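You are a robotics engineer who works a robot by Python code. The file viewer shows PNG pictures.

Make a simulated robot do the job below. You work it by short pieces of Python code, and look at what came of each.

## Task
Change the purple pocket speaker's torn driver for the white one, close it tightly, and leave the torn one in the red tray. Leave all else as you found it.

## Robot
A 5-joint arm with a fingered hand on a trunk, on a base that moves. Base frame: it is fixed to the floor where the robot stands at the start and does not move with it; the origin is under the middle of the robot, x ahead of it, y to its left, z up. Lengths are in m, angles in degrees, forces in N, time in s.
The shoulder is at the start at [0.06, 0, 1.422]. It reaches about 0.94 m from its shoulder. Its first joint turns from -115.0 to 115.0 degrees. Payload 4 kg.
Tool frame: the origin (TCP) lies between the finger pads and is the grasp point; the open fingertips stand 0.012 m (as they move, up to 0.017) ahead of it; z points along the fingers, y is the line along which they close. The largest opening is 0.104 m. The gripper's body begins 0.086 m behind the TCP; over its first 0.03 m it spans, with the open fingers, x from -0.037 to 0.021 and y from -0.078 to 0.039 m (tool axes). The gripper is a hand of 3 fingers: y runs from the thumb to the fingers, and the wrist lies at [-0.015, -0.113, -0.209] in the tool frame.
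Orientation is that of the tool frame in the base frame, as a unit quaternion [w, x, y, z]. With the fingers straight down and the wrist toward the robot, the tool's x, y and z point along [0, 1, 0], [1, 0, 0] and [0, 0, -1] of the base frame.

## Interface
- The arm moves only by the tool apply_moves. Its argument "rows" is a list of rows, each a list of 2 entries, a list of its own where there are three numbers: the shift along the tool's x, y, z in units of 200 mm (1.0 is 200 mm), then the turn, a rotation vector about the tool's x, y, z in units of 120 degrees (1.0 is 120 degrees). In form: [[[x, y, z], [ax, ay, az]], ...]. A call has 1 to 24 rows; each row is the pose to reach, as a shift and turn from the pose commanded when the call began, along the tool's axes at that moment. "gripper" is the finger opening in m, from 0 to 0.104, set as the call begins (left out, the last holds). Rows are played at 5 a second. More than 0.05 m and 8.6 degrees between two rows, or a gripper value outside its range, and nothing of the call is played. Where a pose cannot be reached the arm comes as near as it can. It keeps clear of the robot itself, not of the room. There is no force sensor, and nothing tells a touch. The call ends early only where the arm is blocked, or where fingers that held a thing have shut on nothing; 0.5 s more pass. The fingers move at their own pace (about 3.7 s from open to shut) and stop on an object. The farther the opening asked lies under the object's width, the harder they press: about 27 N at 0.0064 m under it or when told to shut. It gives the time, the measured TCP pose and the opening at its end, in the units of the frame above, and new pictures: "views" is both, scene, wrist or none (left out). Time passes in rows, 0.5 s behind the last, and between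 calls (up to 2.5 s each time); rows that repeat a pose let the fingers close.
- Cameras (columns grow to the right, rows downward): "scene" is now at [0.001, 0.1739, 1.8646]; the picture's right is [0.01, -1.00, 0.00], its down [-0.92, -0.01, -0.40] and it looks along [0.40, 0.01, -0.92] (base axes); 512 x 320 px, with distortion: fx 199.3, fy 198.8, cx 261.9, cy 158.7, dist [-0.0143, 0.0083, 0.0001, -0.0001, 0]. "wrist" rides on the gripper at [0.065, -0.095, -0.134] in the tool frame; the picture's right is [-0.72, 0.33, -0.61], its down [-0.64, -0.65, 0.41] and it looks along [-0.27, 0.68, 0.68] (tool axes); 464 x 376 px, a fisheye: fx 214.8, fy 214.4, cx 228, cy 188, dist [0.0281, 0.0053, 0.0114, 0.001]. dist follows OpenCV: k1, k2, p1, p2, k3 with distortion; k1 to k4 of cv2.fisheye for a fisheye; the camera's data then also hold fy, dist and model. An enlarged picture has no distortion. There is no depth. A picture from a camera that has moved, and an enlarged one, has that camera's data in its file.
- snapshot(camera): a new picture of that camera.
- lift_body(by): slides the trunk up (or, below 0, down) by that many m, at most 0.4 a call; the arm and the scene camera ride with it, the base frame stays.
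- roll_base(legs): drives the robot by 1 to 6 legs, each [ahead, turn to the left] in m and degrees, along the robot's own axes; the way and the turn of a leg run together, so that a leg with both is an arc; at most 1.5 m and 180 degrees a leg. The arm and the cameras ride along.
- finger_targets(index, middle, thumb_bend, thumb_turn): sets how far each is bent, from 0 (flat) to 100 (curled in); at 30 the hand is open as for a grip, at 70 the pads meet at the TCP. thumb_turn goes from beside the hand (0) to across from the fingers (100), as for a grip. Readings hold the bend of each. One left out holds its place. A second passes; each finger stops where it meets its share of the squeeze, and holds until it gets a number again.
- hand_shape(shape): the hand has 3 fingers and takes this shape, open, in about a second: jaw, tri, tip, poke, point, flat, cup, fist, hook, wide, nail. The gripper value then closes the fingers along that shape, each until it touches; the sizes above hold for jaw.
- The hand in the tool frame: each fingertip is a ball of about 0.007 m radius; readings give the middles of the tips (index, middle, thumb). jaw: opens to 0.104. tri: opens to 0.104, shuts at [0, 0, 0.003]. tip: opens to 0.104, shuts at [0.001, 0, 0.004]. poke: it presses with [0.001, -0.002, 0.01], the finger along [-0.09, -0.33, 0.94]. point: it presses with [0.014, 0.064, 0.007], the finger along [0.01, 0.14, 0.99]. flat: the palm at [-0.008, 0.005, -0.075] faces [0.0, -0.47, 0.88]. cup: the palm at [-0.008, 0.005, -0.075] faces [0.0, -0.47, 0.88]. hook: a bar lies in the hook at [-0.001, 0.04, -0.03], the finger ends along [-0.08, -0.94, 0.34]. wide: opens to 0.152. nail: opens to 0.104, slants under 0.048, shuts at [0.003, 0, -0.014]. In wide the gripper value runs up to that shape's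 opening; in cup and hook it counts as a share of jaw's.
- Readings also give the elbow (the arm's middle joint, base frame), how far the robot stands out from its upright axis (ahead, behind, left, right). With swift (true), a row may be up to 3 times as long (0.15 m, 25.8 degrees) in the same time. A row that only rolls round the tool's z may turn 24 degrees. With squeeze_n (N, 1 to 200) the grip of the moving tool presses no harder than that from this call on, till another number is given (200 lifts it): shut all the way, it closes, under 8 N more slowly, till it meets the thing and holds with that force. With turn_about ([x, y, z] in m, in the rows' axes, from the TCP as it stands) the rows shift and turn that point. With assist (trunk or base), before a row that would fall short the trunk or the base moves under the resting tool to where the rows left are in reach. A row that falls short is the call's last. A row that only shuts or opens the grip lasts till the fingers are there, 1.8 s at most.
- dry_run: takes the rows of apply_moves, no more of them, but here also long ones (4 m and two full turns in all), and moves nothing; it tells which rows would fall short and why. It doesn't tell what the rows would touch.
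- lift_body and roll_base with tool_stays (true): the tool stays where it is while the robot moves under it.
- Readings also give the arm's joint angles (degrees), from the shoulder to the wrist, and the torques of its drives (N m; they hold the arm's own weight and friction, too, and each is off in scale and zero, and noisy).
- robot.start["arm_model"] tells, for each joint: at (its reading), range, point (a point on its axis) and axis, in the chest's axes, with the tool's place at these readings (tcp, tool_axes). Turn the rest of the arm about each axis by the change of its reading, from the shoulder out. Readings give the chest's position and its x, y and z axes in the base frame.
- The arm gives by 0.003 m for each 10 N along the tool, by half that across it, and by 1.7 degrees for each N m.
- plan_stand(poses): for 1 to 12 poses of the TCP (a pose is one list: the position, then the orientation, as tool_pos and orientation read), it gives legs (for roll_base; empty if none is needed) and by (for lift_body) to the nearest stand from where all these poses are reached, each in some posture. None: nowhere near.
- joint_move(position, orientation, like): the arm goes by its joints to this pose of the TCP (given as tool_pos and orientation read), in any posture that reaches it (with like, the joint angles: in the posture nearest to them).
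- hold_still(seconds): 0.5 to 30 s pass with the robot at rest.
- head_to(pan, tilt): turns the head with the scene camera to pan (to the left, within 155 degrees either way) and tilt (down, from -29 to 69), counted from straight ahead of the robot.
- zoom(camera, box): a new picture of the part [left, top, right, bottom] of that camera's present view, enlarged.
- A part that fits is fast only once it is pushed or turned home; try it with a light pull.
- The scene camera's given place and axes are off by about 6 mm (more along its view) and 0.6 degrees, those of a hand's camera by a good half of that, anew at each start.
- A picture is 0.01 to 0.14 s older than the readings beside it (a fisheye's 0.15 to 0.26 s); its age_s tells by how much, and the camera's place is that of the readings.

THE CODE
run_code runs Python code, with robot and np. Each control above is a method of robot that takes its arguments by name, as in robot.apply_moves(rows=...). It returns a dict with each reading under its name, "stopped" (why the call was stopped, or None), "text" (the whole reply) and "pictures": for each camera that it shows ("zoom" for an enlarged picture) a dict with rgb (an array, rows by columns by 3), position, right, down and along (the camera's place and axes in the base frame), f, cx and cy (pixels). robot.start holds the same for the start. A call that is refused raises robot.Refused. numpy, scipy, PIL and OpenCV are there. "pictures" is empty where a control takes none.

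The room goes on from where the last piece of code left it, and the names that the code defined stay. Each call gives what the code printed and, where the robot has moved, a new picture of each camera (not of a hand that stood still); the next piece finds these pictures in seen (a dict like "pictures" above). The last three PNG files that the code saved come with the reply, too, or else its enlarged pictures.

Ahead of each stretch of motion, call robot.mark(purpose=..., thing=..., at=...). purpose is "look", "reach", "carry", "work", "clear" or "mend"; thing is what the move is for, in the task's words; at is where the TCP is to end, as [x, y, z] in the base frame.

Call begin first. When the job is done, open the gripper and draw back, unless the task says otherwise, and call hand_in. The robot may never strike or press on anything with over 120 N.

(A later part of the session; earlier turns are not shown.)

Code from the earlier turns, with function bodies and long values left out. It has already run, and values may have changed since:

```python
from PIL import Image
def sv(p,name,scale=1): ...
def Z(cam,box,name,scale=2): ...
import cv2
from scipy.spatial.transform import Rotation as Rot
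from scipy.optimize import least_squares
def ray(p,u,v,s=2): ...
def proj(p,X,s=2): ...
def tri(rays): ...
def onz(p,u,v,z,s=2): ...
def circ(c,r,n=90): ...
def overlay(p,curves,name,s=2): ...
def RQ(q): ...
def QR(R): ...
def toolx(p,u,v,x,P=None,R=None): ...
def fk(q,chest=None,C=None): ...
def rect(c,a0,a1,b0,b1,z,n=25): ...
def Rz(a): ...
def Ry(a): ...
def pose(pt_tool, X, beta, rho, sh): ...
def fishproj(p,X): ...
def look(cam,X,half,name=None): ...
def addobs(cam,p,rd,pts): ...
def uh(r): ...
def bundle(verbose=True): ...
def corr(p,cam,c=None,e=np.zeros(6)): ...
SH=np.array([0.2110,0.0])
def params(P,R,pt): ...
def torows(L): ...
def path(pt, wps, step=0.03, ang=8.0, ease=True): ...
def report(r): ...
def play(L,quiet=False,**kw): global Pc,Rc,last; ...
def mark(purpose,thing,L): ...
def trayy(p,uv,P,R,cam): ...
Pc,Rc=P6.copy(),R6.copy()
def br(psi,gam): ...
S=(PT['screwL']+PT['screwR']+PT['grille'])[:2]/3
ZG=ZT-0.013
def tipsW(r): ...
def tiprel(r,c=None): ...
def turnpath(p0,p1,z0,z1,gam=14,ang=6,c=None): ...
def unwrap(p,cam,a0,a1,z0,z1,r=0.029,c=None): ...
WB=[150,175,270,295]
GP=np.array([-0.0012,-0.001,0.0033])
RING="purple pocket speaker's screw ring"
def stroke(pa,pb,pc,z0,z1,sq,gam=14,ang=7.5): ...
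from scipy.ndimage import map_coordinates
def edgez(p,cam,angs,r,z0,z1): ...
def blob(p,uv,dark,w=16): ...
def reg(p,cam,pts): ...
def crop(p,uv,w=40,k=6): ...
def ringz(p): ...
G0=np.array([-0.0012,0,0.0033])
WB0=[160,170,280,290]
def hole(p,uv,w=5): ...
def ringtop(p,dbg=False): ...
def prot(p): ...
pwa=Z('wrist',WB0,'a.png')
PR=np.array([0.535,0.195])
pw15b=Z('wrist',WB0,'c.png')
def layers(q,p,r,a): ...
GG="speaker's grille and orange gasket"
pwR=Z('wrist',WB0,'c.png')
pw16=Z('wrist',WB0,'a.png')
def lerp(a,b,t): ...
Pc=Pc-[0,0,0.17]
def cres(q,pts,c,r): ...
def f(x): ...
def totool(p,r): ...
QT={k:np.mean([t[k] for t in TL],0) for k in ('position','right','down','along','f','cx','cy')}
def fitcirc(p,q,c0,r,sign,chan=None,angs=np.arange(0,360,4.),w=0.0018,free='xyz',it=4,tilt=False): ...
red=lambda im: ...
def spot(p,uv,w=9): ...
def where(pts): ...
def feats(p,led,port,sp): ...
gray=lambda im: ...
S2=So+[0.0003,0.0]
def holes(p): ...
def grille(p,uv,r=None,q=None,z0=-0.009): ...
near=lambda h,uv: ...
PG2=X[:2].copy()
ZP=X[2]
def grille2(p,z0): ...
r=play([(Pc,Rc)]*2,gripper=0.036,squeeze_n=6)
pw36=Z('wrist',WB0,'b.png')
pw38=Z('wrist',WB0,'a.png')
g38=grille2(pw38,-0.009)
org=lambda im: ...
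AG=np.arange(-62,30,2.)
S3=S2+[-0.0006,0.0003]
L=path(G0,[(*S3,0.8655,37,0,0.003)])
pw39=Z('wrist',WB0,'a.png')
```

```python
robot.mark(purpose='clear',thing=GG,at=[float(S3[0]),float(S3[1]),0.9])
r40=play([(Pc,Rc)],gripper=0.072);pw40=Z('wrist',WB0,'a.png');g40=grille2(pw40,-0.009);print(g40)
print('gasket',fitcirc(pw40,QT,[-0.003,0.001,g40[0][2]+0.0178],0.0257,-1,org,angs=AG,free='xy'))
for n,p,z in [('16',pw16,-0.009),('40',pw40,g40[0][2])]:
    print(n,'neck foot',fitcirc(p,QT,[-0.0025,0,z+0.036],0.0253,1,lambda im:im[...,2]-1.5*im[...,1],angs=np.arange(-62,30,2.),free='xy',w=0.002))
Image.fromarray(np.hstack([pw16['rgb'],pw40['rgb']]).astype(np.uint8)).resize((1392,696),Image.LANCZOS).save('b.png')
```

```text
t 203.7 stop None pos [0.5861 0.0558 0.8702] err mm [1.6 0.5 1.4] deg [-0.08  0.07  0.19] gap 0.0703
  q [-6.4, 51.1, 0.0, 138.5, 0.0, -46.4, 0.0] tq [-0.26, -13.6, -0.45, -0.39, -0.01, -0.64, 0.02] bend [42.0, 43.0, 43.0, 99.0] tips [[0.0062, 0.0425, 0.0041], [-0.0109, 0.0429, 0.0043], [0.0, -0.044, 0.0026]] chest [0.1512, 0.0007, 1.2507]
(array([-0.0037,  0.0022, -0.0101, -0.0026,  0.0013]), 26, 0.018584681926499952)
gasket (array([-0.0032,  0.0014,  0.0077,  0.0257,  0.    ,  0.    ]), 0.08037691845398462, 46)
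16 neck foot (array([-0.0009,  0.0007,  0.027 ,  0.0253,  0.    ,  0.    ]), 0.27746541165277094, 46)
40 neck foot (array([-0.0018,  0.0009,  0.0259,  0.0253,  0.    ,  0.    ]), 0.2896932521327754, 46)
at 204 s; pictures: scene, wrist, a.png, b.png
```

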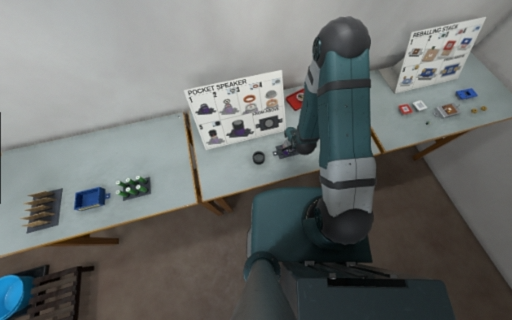

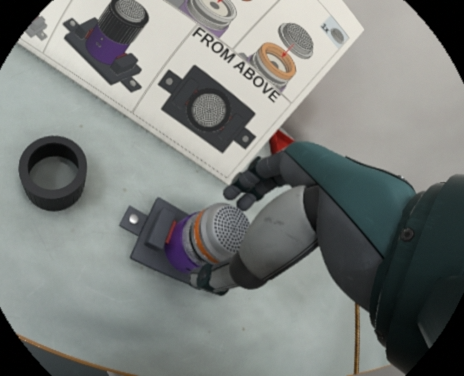

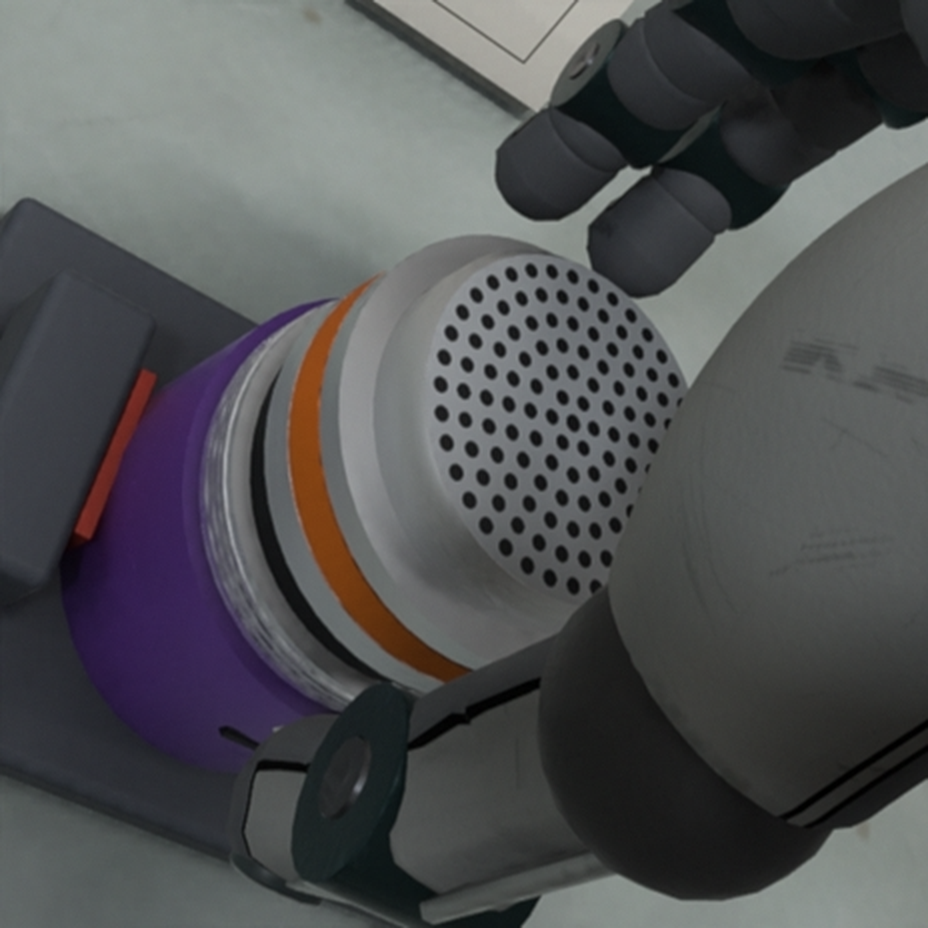

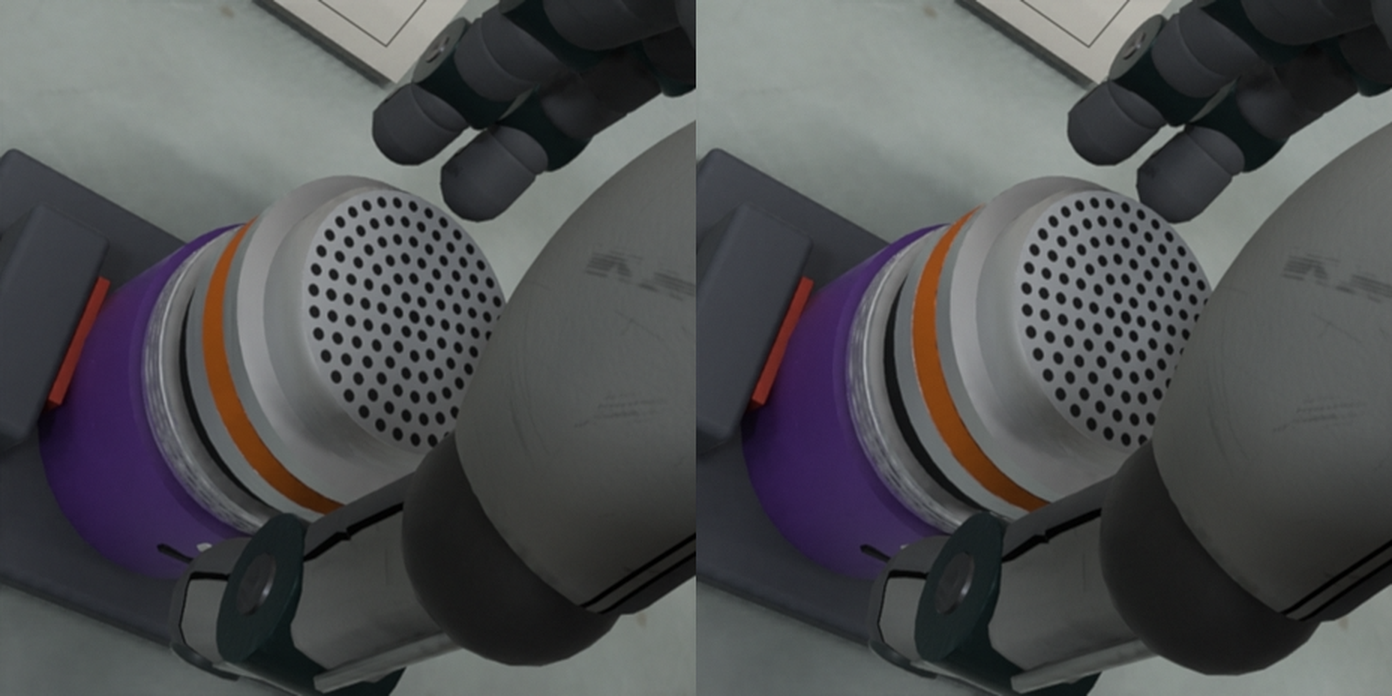

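```python
PR2=PR+[0.0002,-0.0012]
L=path(G0,[(*S3,0.895,37,0,0.012),(*lerp(S3,PR2,0.12),0.908,37,0,0.02),(*lerp(S3,PR2,0.45),0.906,37,0,0.03),(*lerp(S3,PR2,0.85),0.878,37,0,0.03),(*PR2,0.85,37,0,0.022),(*PR2,0.822,37,0,0.01),(*PR2,0.8175,37,0,0.003)])
mark('reach',RING,L);r41=play(L)
pw41=Z('wrist',WB0,'a.png');pw41s=look('wrist',[*S,0.855],0.05,'b.png')
def ringfit(p,c=(-0.002,0,-0.009)):
    # outline of the ring's top (far side) and foot (near side), in the tool frame
    lg=lambda im:np.log(im.mean(2)+5)
    a=fitcirc(p,QT,c,0.0222,1,lg,angs=np.arange(60,150,3.),free='xy',w=0.002)
    b=fitcirc(p,QT,[c[0],c[1],c[2]+0.031],0.029,1,lg,angs=np.arange(-65,22,2.),free='xy',w=0.003)
    return a[0][:3],round(a[1],2),b[0][:3],round(b[1],2)
for n,p in [('15',pw15b),('R',pwR),('41',pw41)]: print(n,ringfit(p))
```

```text
t 206.8 stop None pos [0.5353 0.1955 0.823 ] err mm [0.7 0.6 2.2] deg [ 0.04 -0.16  0.31] gap 0.0706
  q [-29.0, 60.6, 0.0, 133.2, 0.0, -50.9, -0.1] tq [-0.67, -13.99, -0.15, 0.1, 0.02, -0.7, 0.08] bend [42.0, 43.0, 43.0, 99.0] tips [[0.0062, 0.0425, 0.0041], [-0.0109, 0.0429, 0.0043], [0.0, -0.044, 0.0026]] chest [0.1512, 0.0007, 1.2507]
15 (array([-0.0004, -0.0003, -0.009 ]), 0.21, array([-0.0008,  0.0011,  0.022 ]), 0.22)
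R (array([-0.0008,  0.0004, -0.009 ]), 0.38, array([-0.001 ,  0.0016,  0.022 ]), 0.25)
41 (array([-0.0044, -0.002 , -0.009 ]), 1.39, array([-0.0009, -0.0023,  0.022 ]), 0.12)
at 207 s; pictures: scene, wrist, a.png, b.png
```

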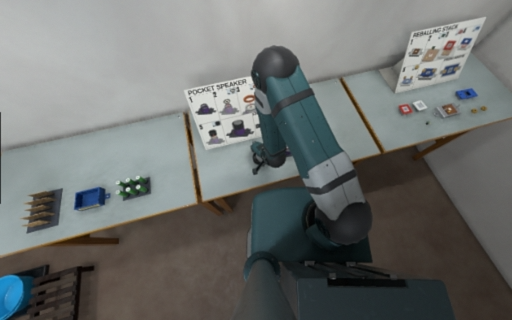

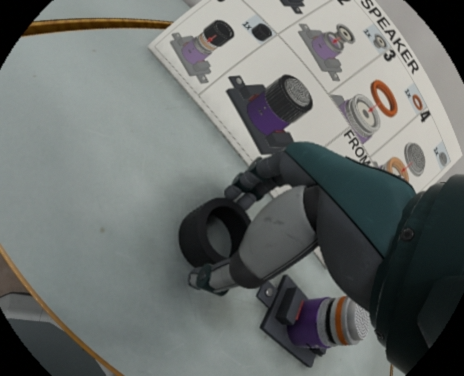

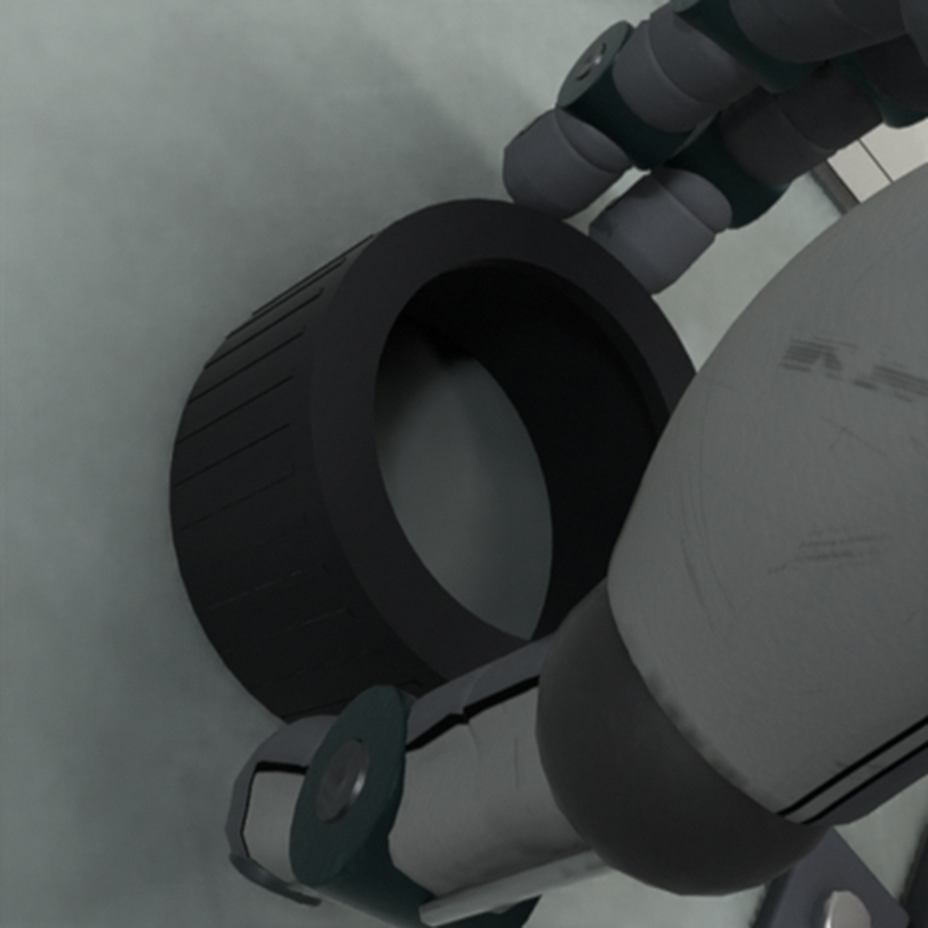

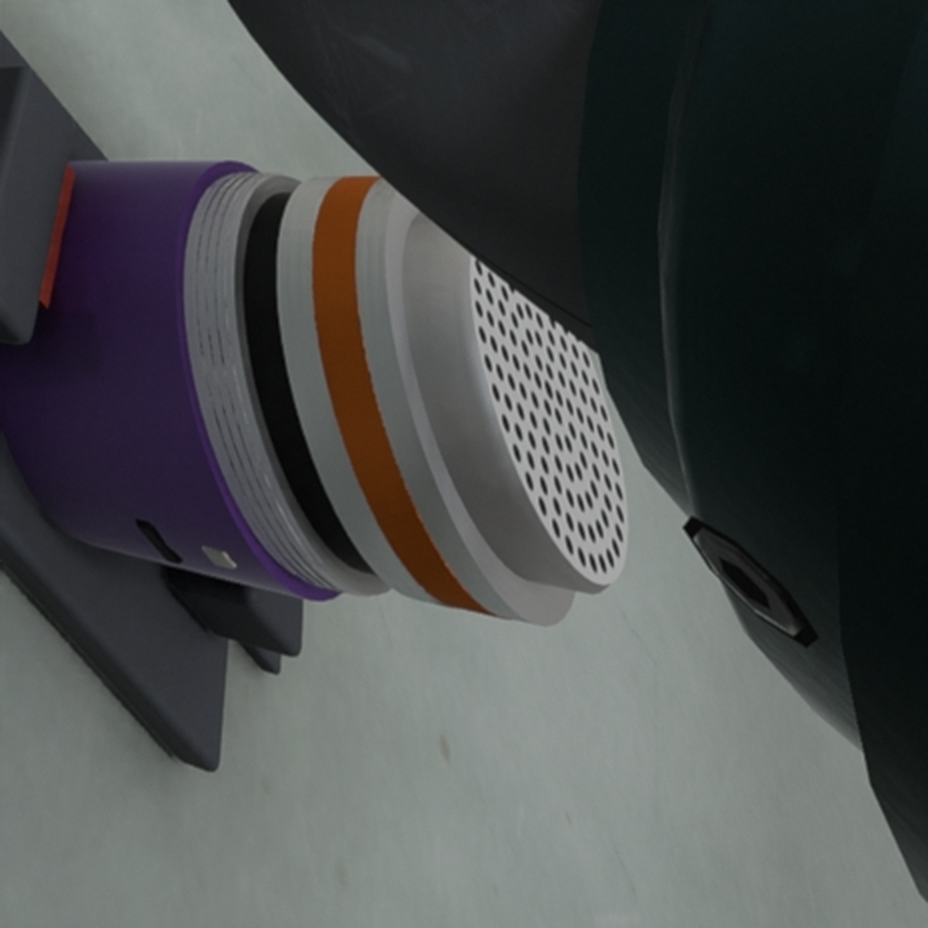

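```python
X=Pc+Rc@G0+Rc@np.array([0,-0.0007,0.0015]);PR2=X[:2].copy()
L=[pose(G0,X,37,0,SH)]
mark('reach',RING,L);play(L,quiet=True)
S4=S3+[0.0005,-0.0013]
L=path(G0,[(*PR2,0.845,37,0,0.014),(*lerp(PR2,S4,0.12),0.88,37,0,0.025),(*lerp(PR2,S4,0.45),0.912,37,0,0.028),(*lerp(PR2,S4,0.93),0.914,37,0,0.025),(*S4,0.908,37,0,0.01),(*S4,0.901,37,0,0.003)])
mark('carry',RING,L)
r=play([(Pc,Rc)]*2,gripper=0.04,squeeze_n=8);pw42=Z('wrist',WB0,'b.png')
if 0.048<r['finger_gap']<0.056:
    r43=play(L);pw43=Z('wrist',WB0,'a.png')
lg=lambda im:np.log(im.mean(2)+5)
def multifit(p,q,x0,dims,free,it=5,w=0.002):
    im=lg(np.asarray(p['rgb']).astype(float));x=np.r_[x0,dims].astype(float)  # x,y,z,tx,ty,Rout,Rhole,Rin,H
    E=[(5,0,np.arange(52,84,2.),1),(6,0,np.arange(40,165,2.),1),(6,0,np.arange(-85,-15,2.),-1),(5,1,np.arange(-62,20,2.),1),(7,1,np.arange(95,175,2.),-1),(5,0,np.arange(-70,30,2.),-1)]
    def pts(x,e,dr=0,da=0):
        A=np.radians(e[2])+da;r=x[e[0]]+dr;Y=np.c_[r*np.cos(A),r*np.sin(A),np.full(len(A),x[8]*e[1])]
        return Y@Rot.from_rotvec([x[4],-x[3],0]).as_matrix().T+x[:3]
    for k in range(it):
        D=[]
        for e in E:
            U=np.array([proj(q,pts(x,e,d),1) for d in np.linspace(-w,w,61)]);v=map_coordinates(im,[U[...,1],U[...,0]],order=3,mode='nearest')
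            g=cv2.GaussianBlur(np.gradient(v,axis=0)*e[3],(1,0),sigmaX=0.1,sigmaY=2.5);D.append(U[g.argmax(0),np.arange(len(e[2]))])
        def f(y):
            z=x.copy();z[free]=y;out=[]
            for e,d in zip(E,D):
                a=proj(q,pts(z,e),1);t=proj(q,pts(z,e,0,0.01),1)-a;t/=np.linalg.norm(t,axis=1)[:,None];r=d-a;out.append(r[:,0]*t[:,1]-r[:,1]*t[:,0])
            return np.concatenate(out)
        s=least_squares(f,x[free],loss='cauchy',f_scale=0.4,x_scale=0.001);x[free]=s.x;w=max(0.0007,w*0.7)
    return x,round(float(np.median(np.abs(s.fun))),2)
mR=multifit(pwR,QT,[-0.001,0.0008,-0.009,0,0],[0.029,0.0222,0.0268,0.031],[0,1,2,6,7,8]);print('R',mR);DIM=mR[0][5:]
for n,p in [('a',pwa),('15',pw15b),('42',pw42),('43',pw43)]: print(n,multifit(p,QT,mR[0][:5],DIM,[0,1,2,3,4],w=0.003))
```

```text
t 208.5 stop None pos [0.5342 0.1966 0.8212] err mm [0.2 2.1 1.9] deg [ 0.04 -0.16  0.31] gap 0.053
  q [-28.9, 61.0, 0.0, 133.1, 0.0, -51.2, -0.1] tq [-0.07, -14.13, -0.44, 0.49, 0.05, -0.68, 0.0] bend [50.0, 50.0, 50.0, 100.0] tips [[0.0059, 0.0338, 0.0047], [-0.0103, 0.0326, 0.0028], [0.0007, -0.0334, 0.0028]] chest [0.1512, 0.0008, 1.2507]
t 211.8 stop None pos [0.5854 0.0547 0.9055] err mm [0.4 0.7 1.2] deg [-0.09  0.23  0.4 ] gap 0.0522
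  q [-6.2, 43.4, 0.0, 141.8, 0.0, -42.0, -0.2] tq [0.31, -12.33, -0.17, -1.32, 0.02, -0.76, 0.01] bend [50.0, 50.0, 50.0, 100.0] tips [[0.0059, 0.0328, 0.0045], [-0.0112, 0.0329, 0.004], [0.0007, -0.0357, 0.0024]] chest [0.1511, 0.0007, 1.2507]
R (array([ 0.0007, -0.0019, -0.0119,  0.    ,  0.    ,  0.029 ,  0.0218,  0.0264,  0.0272]), 0.47)
a (array([ 0.0028, -0.008 , -0.0218, -0.0139,  0.0785,  0.029 ,  0.0218,  0.0264,  0.0272]), 0.75)
15 (array([ 0.0007, -0.0018, -0.0111, -0.0008,  0.0003,  0.029 ,  0.0218,  0.0264,  0.0272]), 0.31)
42 (array([ 0.0011, -0.0012, -0.0111, -0.0049, -0.0039,  0.029 ,  0.0218,  0.0264,  0.0272]), 0.38)
43 (array([ 0.0009, -0.0021, -0.0112, -0.0231, -0.0075,  0.029 ,  0.0218,  0.0264,  0.0272]), 0.33)
at 212 s; pictures: scene, wrist, b.png, a.png
```

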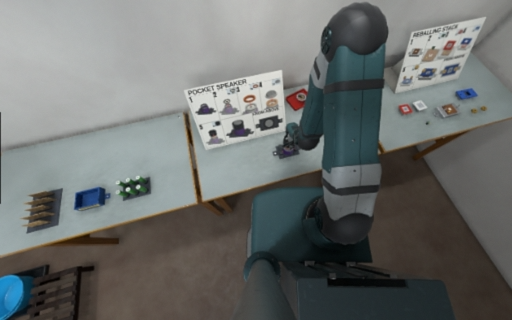

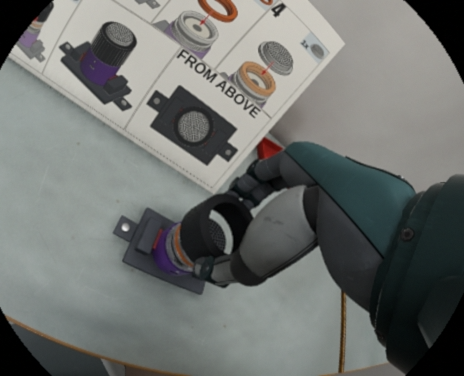

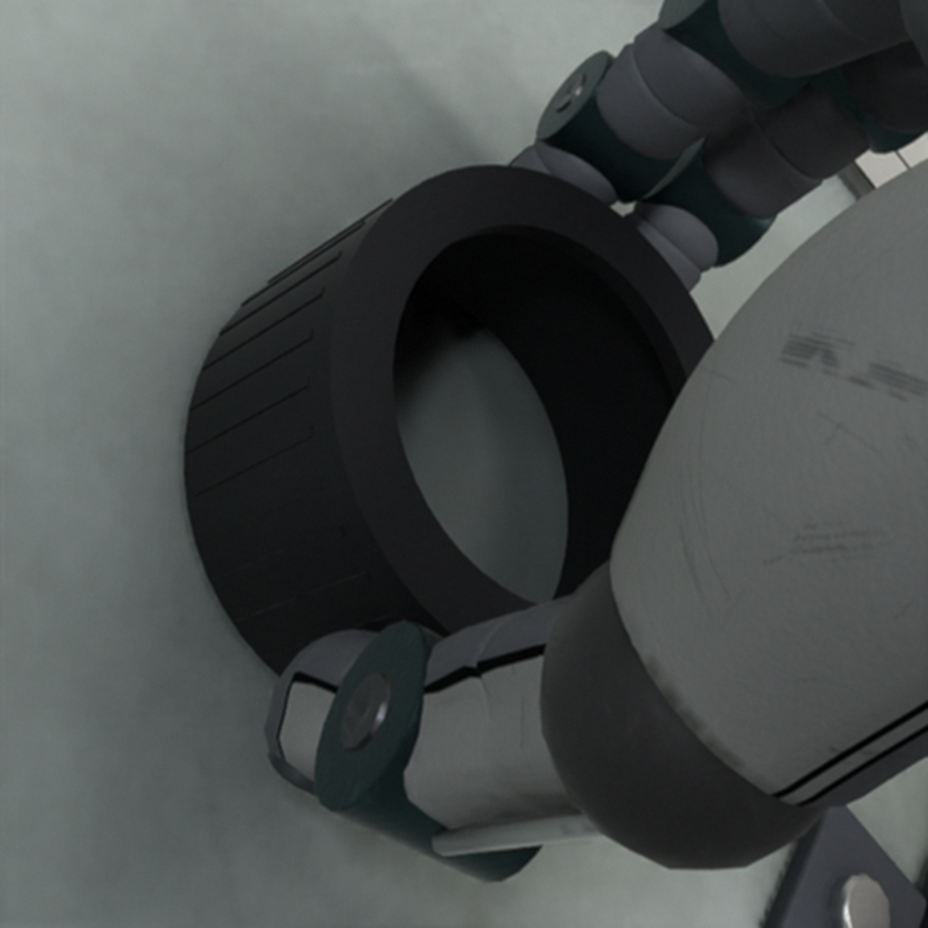

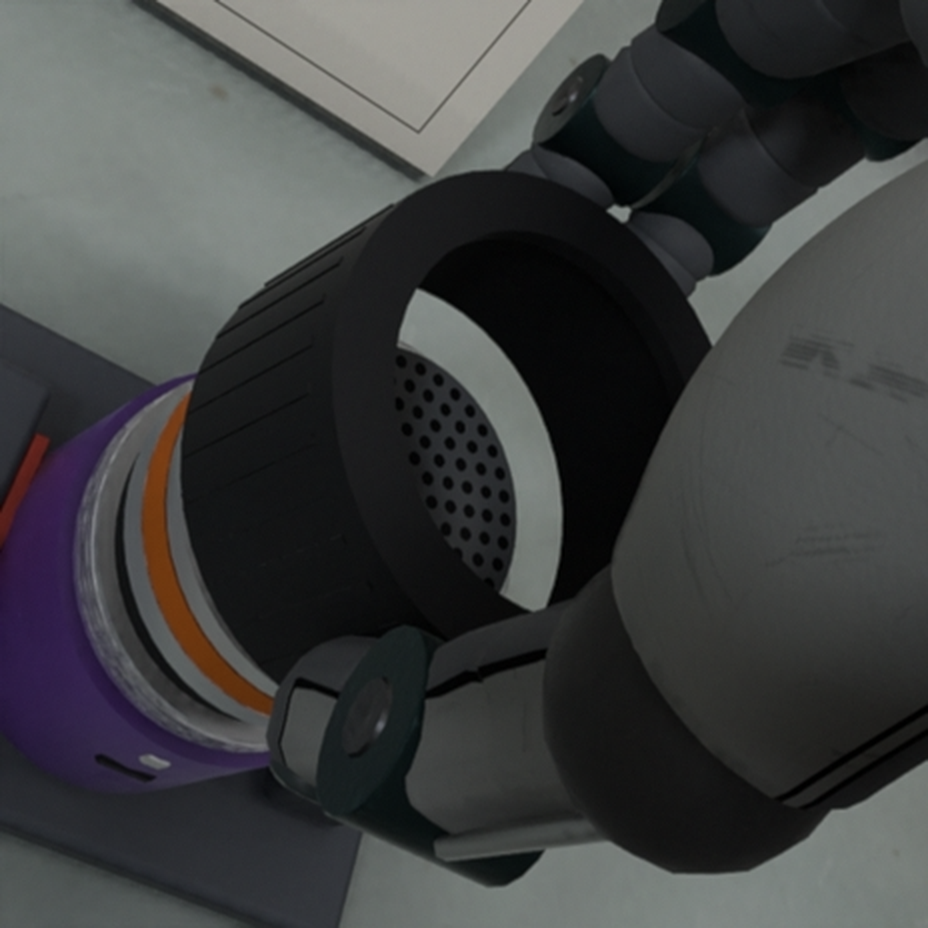

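```python
S5=S4+[0.0004,-0.0009]
L=path(G0,[(*S5,0.897,37,0,0.004),(*S5,0.8835,37,0,0.003)])
mark('carry',RING,L);r44=play(L);pw44=Z('wrist',WB0,'a.png');print(multifit(pw44,QT,mR[0][:5],DIM,[0,1,2,3,4],w=0.003))
ps44=look('scene',[*S,0.87],0.05,'b.png')
```

```text
t 213.4 stop None pos [0.5866 0.0561 0.8885] err mm [1.2 3.  1.7] deg [-0.25  0.23  0.54] gap 0.0522
  q [-6.1, 47.2, 0.0, 140.0, 0.0, -44.1, -0.3] tq [-0.12, -12.94, -0.41, -0.86, 0.01, -0.73, 0.04] bend [50.0, 50.0, 50.0, 100.0] tips [[0.0059, 0.0328, 0.0045], [-0.0112, 0.0329, 0.004], [0.0007, -0.0357, 0.0024]] chest [0.1512, 0.0007, 1.2507]
(array([ 0.0025, -0.0055, -0.019 , -0.0409,  0.0522,  0.029 ,  0.0218,  0.0264,  0.0272]), 0.61)
at 213 s; pictures: scene, wrist, a.png, b.png
```

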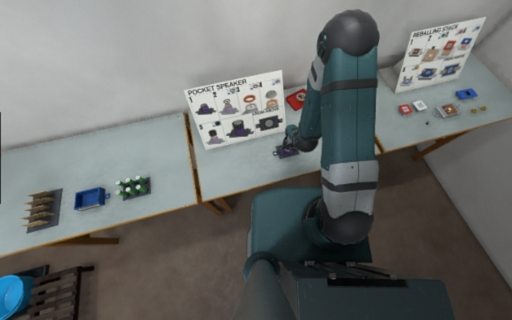

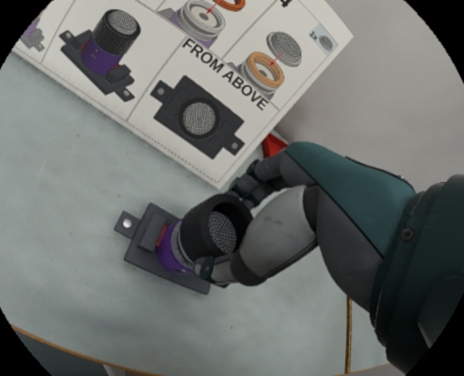

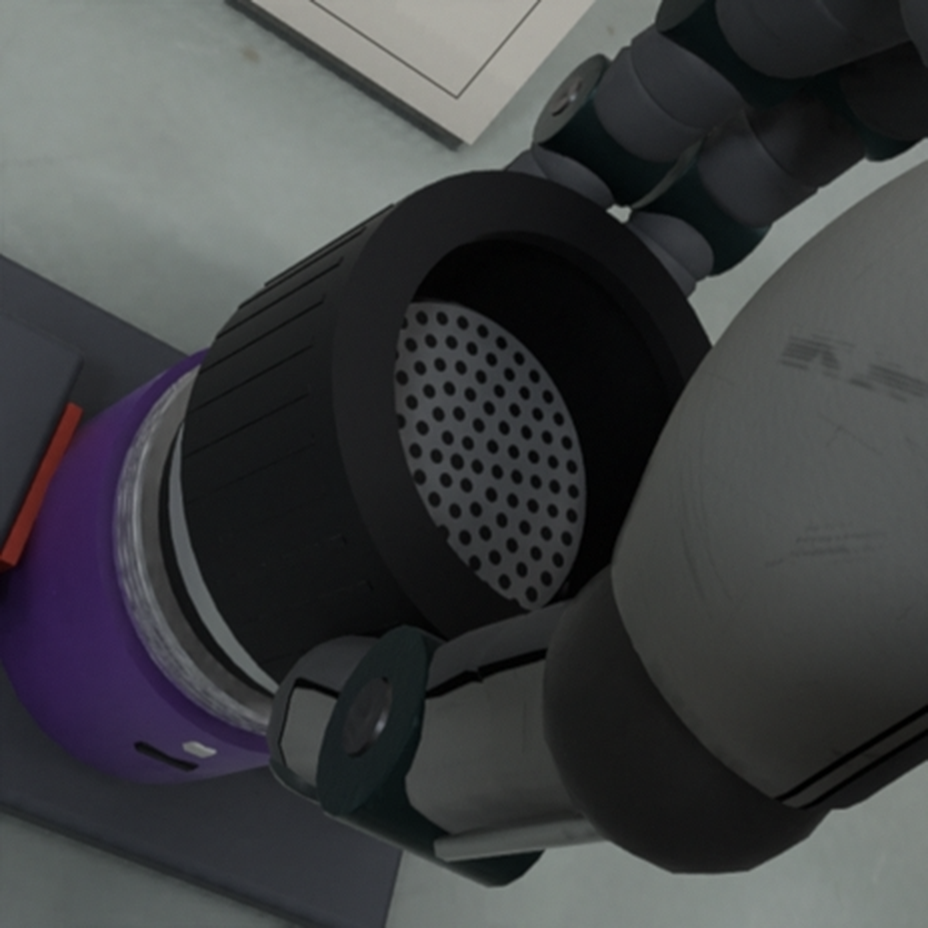

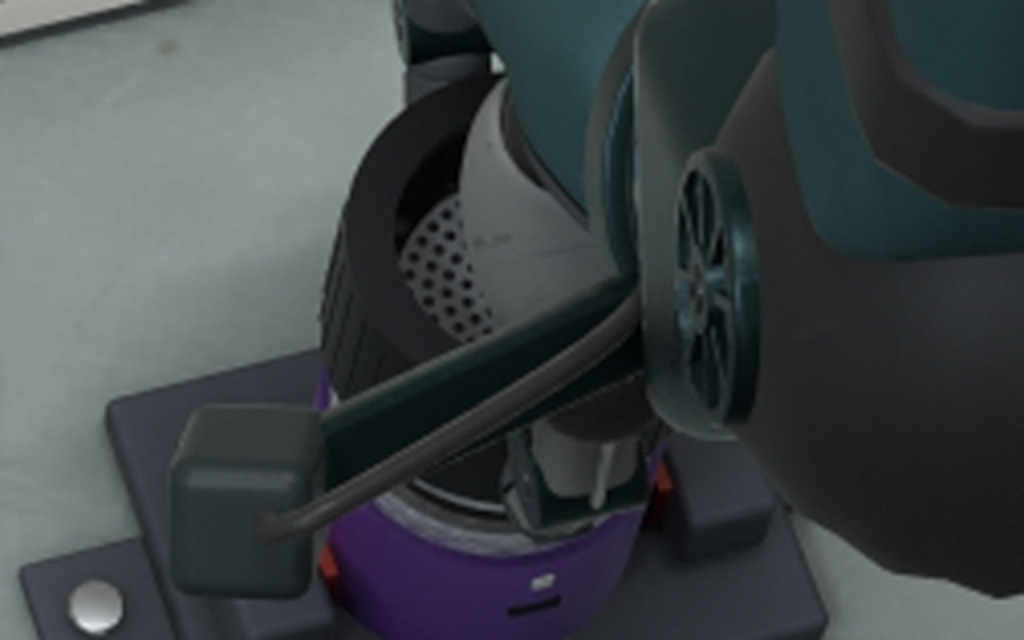

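```python
S6=S4+[0.0001,-0.0006]
L=path(G0,[(*S5,0.875,37,0,0.004),(*S6,0.871,37,0,0.003),(*S6,0.8645,37,0,0.002)])
mark('carry',RING,L);r45=play(L);pw45=Z('wrist',WB0,'a.png')
Image.fromarray(np.hstack([pwa['rgb'],pw45['rgb']]).astype(np.uint8)).resize((1392,696),Image.LANCZOS).save('b.png')
```

```text
t 215.3 stop None pos [0.5853 0.0537 0.8711] err mm [0.2 0.3 3.3] deg [-0.09  0.23  0.49] gap 0.0522
  q [-6.2, 50.9, 0.0, 138.5, 0.0, -46.2, -0.2] tq [-0.52, -13.43, -0.22, -0.69, 0.0, -0.78, 0.04] bend [50.0, 50.0, 50.0, 100.0] tips [[0.0059, 0.0328, 0.0045], [-0.0112, 0.0329, 0.004], [0.0007, -0.0357, 0.0024]] chest [0.1511, 0.0007, 1.2507]
at 215 s; pictures: scene, wrist, a.png, b.png
```

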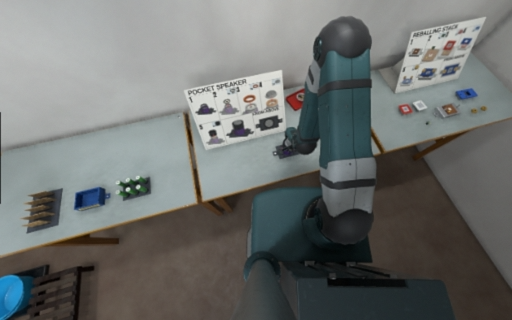

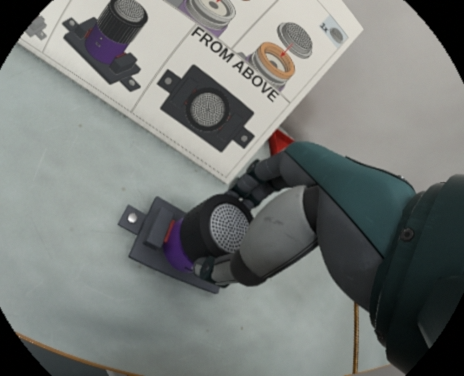

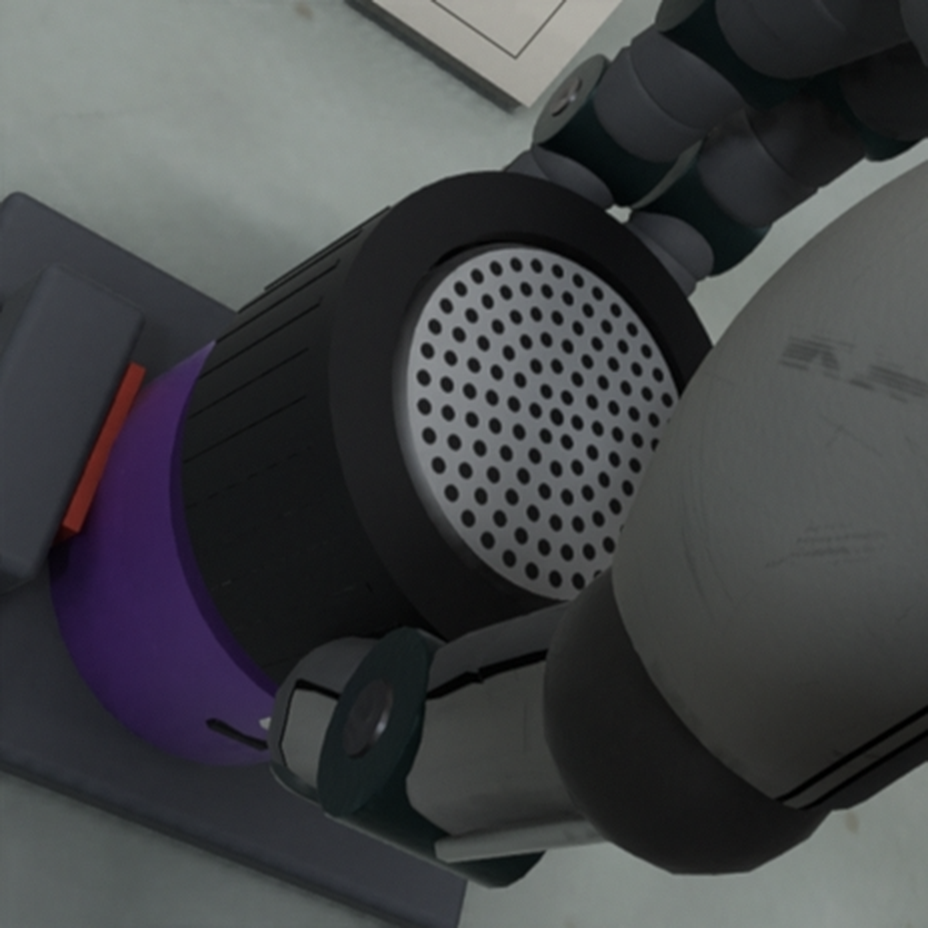

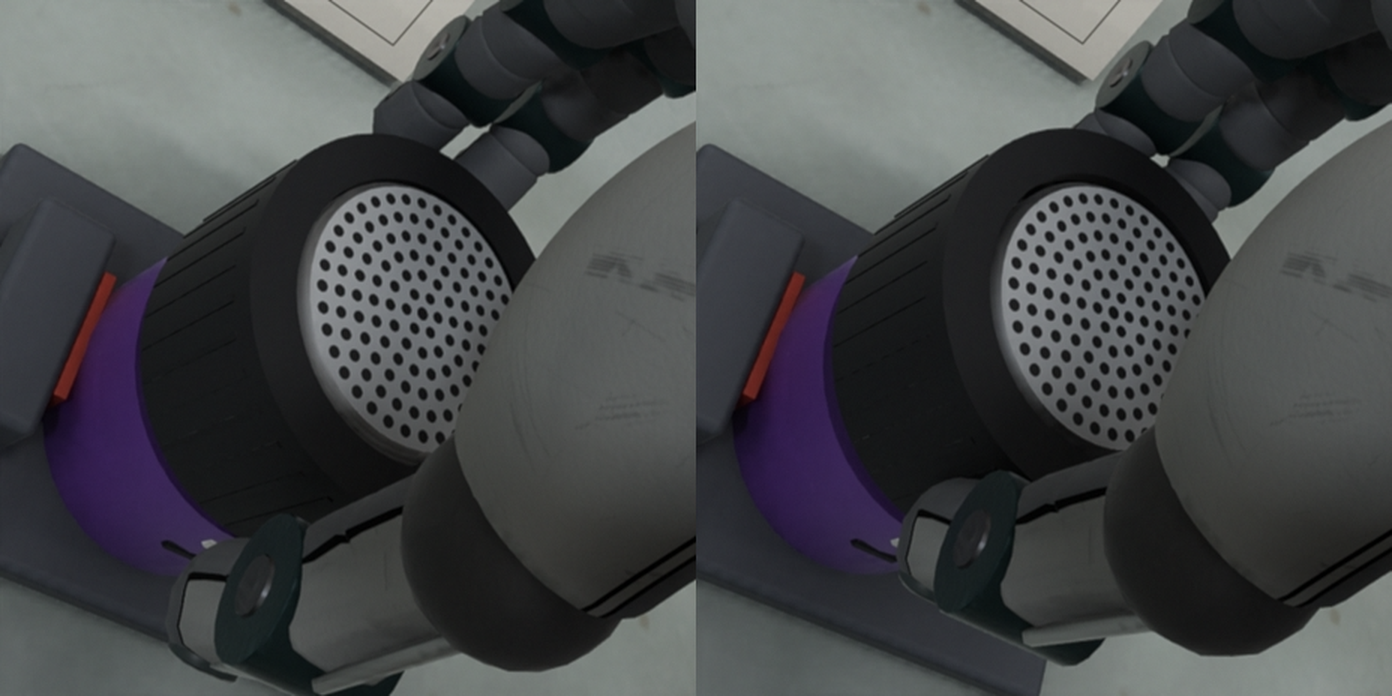

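```python
L=[pose(G0,[*S6,0.8635],37,0,SH)];mark('carry',RING,L);play(L)
OFF=np.array([0.0002,-0.0013,-0.0015])
dz=0.0042
L=[(Pc,Rc)]+path(GP,[(*(np.r_[S,ZG+dz]+OFF),*br(36,14))],ang=8.3)
d=robot.dry_run(rows=torows(L+turnpath(36,-38,ZG,ZG)[-3:]));print(d['text'][:200])
assert 'every row' in d['text']
mark('reach',RING,L);play(L,gripper=0.072)
pw=Z('wrist',WB,'a.png');H4=[prot(pw)];PW4=[pw];print(H4)
def cw(z0,push,sq,end=-38,ang=7.5):
    L=[(Pc,Rc)]+path(GP,[(*(np.r_[S,z0-push*min(1,0.6+t)]+OFF),*br(36+(end-36)*t,14)) for t in np.linspace(0,1,19)[1:]],ang=ang,step=0.01)
    mark('work',RING,L);r=play(L,gripper=0.04,squeeze_n=sq);print(tiprel(r));return r
def back(z0,frm=-38):
    L=[(Pc,Rc)]+turnpath(frm,36,z0,z0,ang=8.3)
    mark('reach',RING,L);play(L,quiet=True,gripper=0.072)
    pw=Z('wrist',WB,'c.png');PW4.append(pw);H4.append(prot(pw));print(H4)
cw(ZG+dz,0.0015,8);p=Z('wrist',WB0,'b.png')
back(ZG+dz-0.0003)
```

```text
t 215.8 stop None pos [0.5858 0.0548 0.8688] err mm [0.7 1.4 2. ] deg [-0.17  0.15  0.49] gap 0.0521
  q [-6.1, 51.2, 0.0, 138.4, 0.0, -46.5, -0.2] tq [-0.21, -13.24, -0.19, -0.96, -0.03, -0.72, 0.04] bend [50.0, 50.0, 50.0, 100.0] tips [[0.0059, 0.0328, 0.0045], [-0.0112, 0.0329, 0.004], [0.0007, -0.0357, 0.0024]] chest [0.1511, 0.0006, 1.2507]
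every row is in reach
fingertips at the last pose, as now bent (base frame): [[0.617, 0.04, 0.855], [0.607, 0.028, 0.849], [0.56, 0.074, 0.87]]
t 218.7 stop None pos [0.5851 0.0569 0.868 ] err mm [0.6 1.3 1.9] deg [-0.01  0.1   0.17] gap 0.0725
  q [-11.0, 48.9, 0.0, 135.2, 0.0, -34.0, -45.4] tq [-0.64, -13.29, -0.35, -0.4, 0.04, -0.55, 0.03] bend [42.0, 42.0, 42.0, 99.0] tips [[0.0056, 0.043, 0.0046], [-0.0113, 0.0426, 0.0033], [-0.0006, -0.0439, 0.0025]] chest [0.1512, 0.0007, 1.2507]
[6.45]
t 222.8 stop None pos [0.5874 0.0522 0.8674] err mm [0.9 0.6 2. ] deg [-0.03 -0.31  0.15] gap 0.0539
  q [-2.4, 52.0, 0.0, 137.9, 0.0, -41.3, 48.2] tq [2.07, -13.0, -0.28, 0.43, -0.01, -0.25, -0.04] bend [51.0, 50.0, 49.0, 99.0] tips [[0.0073, 0.0315, 0.004], [-0.01, 0.0333, 0.0025], [0.0017, -0.0375, 0.0039]] chest [0.1512, 0.0011, 1.2507]
[[34.5, -21.8, -14.9], [35.0, -49.2, -20.7], [34.1, 139.4, -0.6]]
[6.45, 6.64]
at 227 s; pictures: scene, wrist, a.png, b.png, c.png
```

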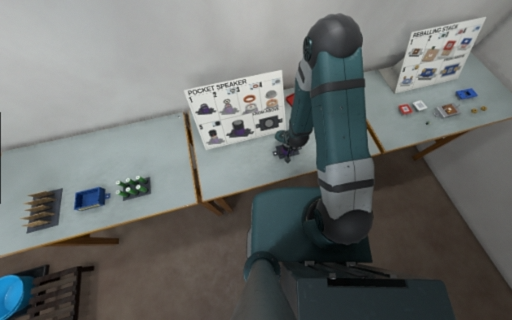

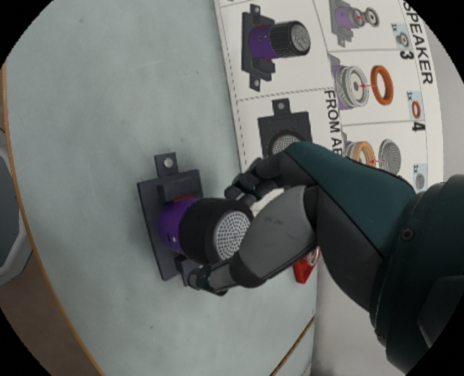

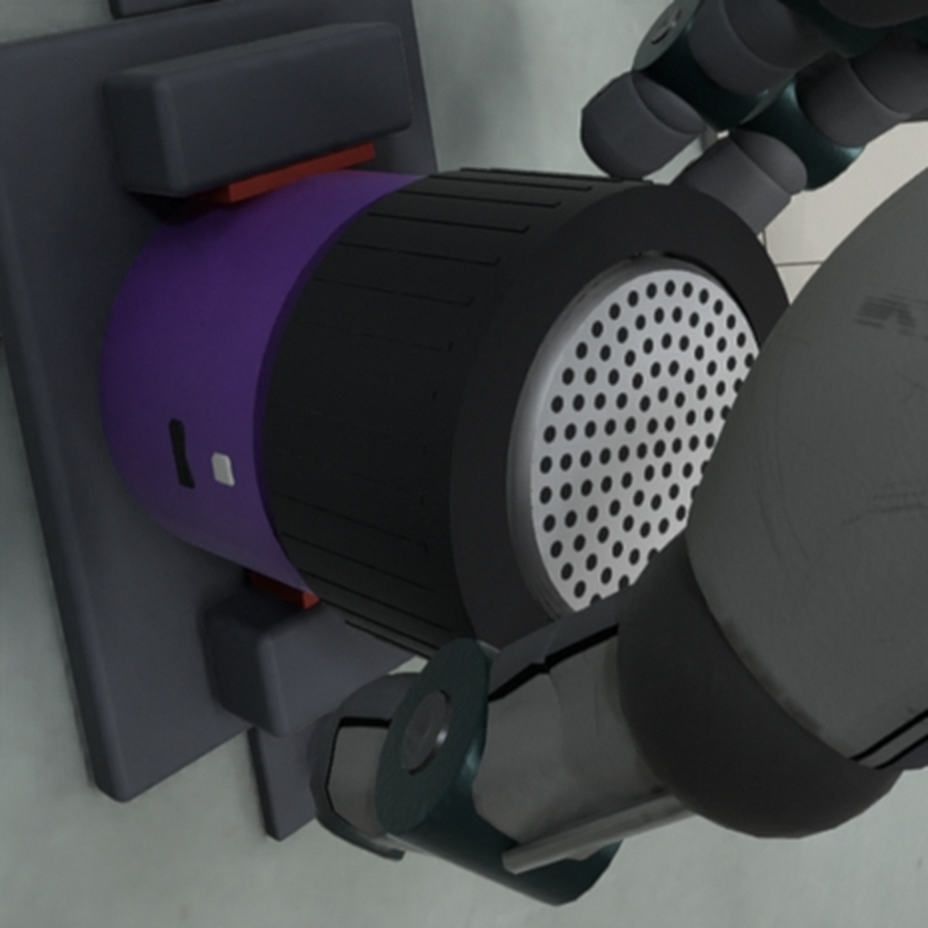

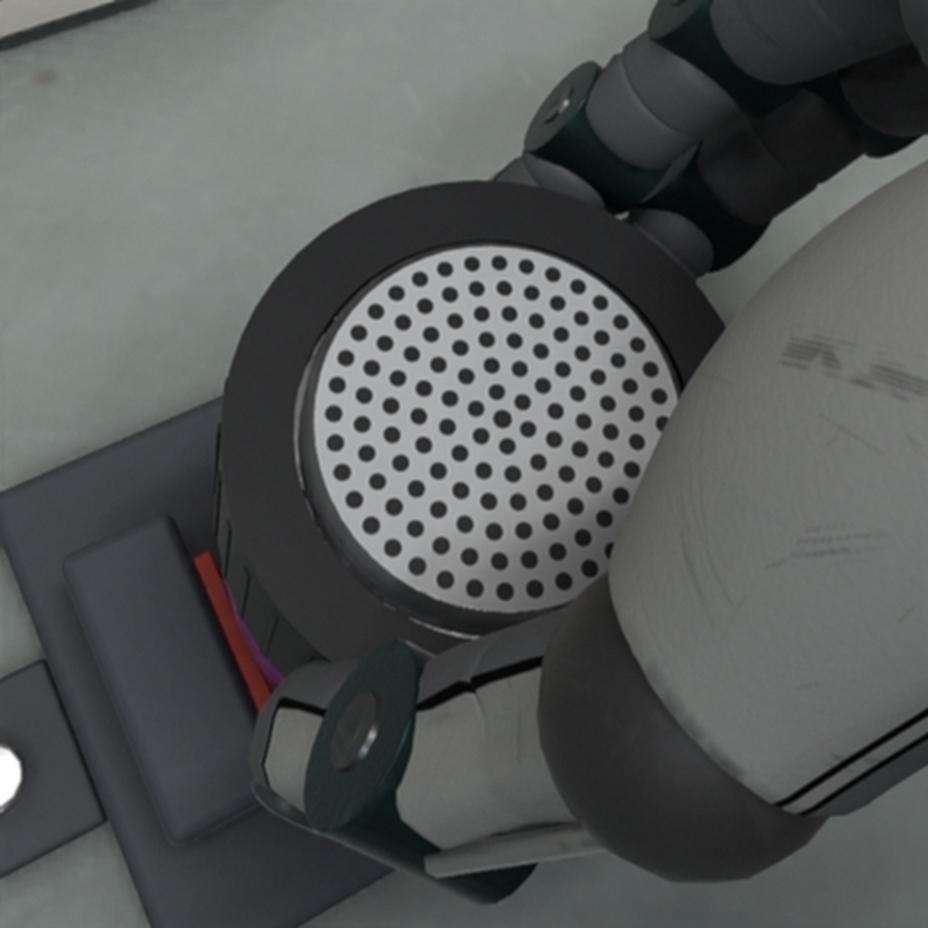

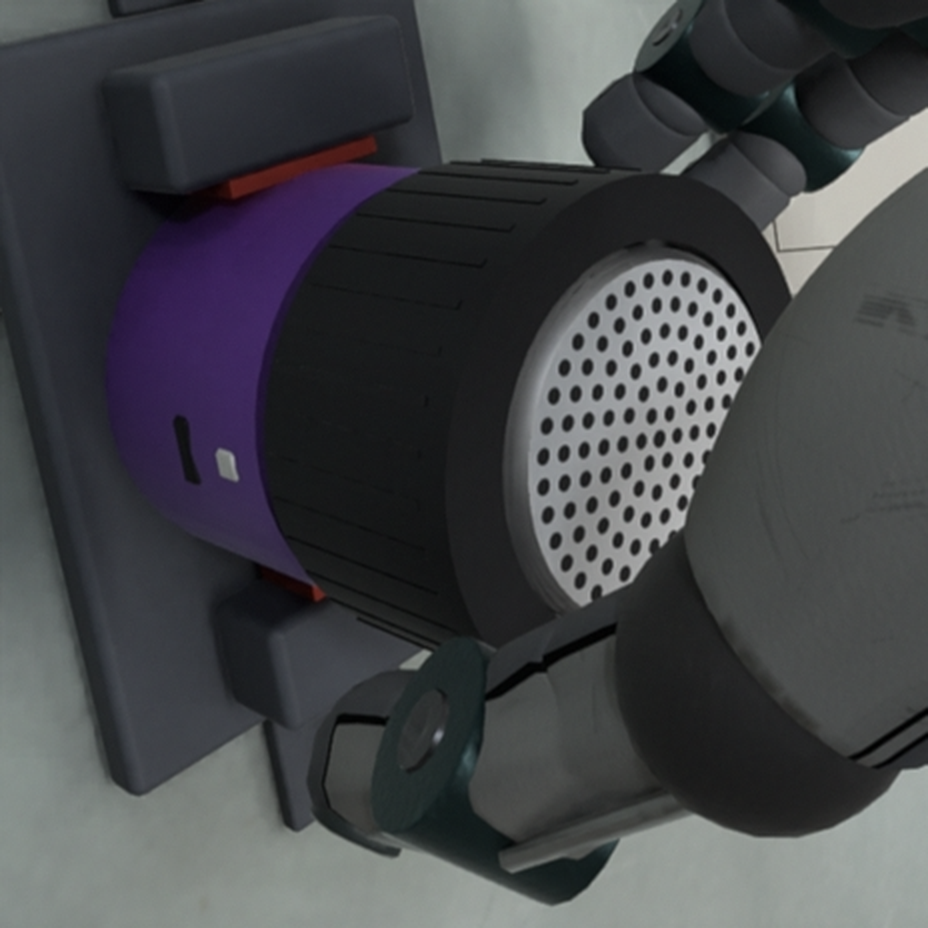

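```python
nc=1
for i in range(3):
    dz=0.0042-nc*0.00035
    cw(ZG+dz,0.001,10);nc+=1
    back(ZG+dz-0.00035)
print([ringz(p) for p in PW4])
```

```text
t 230.8 stop None pos [0.5874 0.0507 0.8676] err mm [ 0.9 -0.9  2. ] deg [-0.24 -0.18  0.28] gap 0.0528
  q [-2.3, 52.0, 0.0, 137.9, 0.0, -41.2, 48.0] tq [1.63, -13.56, -0.3, -0.67, 0.03, -0.69, 0.08] bend [51.0, 51.0, 50.0, 100.0] tips [[0.0065, 0.0316, 0.0039], [-0.0112, 0.032, 0.0041], [0.0002, -0.037, 0.0033]] chest [0.1512, 0.0011, 1.2507]
[[35.0, -25.3, -14.9], [34.6, -52.2, -22.0], [32.6, 144.3, -0.6]]
[6.45, 6.64, 7.01]
t 238.8 stop None pos [0.5872 0.0513 0.8671] err mm [ 0.7 -0.3  1.9] deg [-0.01 -0.23 -0.2 ] gap 0.0531
  q [-2.3, 52.1, 0.0, 137.9, 0.0, -41.3, 48.5] tq [3.97, -12.53, -0.21, 0.47, -0.01, -0.43, 0.01] bend [51.0, 50.0, 49.0, 100.0] tips [[0.0071, 0.0325, 0.0035], [-0.0102, 0.0323, 0.0034], [-0.0008, -0.0364, 0.0029]] chest [0.1496, -0.0001, 1.2516]
[[35.7, -24.6, -15.1], [34.3, -51.0, -21.7], [32.6, 145.0, -1.2]]
[6.45, 6.64, 7.01, 7.02]
t 247.0 stop None pos [0.5873 0.0517 0.8664] err mm [0.8 0.1 1.5] deg [ 0.03 -0.1  -0.07] gap 0.0541
  q [-2.3, 52.1, 0.0, 137.8, 0.0, -41.1, 48.4] tq [1.76, -14.0, -0.28, -1.22, 0.01, -0.91, 0.1] bend [51.0, 51.0, 48.0, 100.0] tips [[0.0072, 0.0321, 0.005], [-0.0109, 0.0322, 0.0036], [0.0004, -0.0366, 0.0031]] chest [0.1508, 0.0016, 1.2505]
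[[35.0, -22.5, -17.1], [34.0, -51.3, -22.9], [32.8, 142.5, -1.5]]
[6.45, 6.64, 7.01, 7.02, 7.16]
[7.66, 7.63, 7.57, 7.5, 7.35]
at 251 s; pictures: scene, wrist, c.png
```

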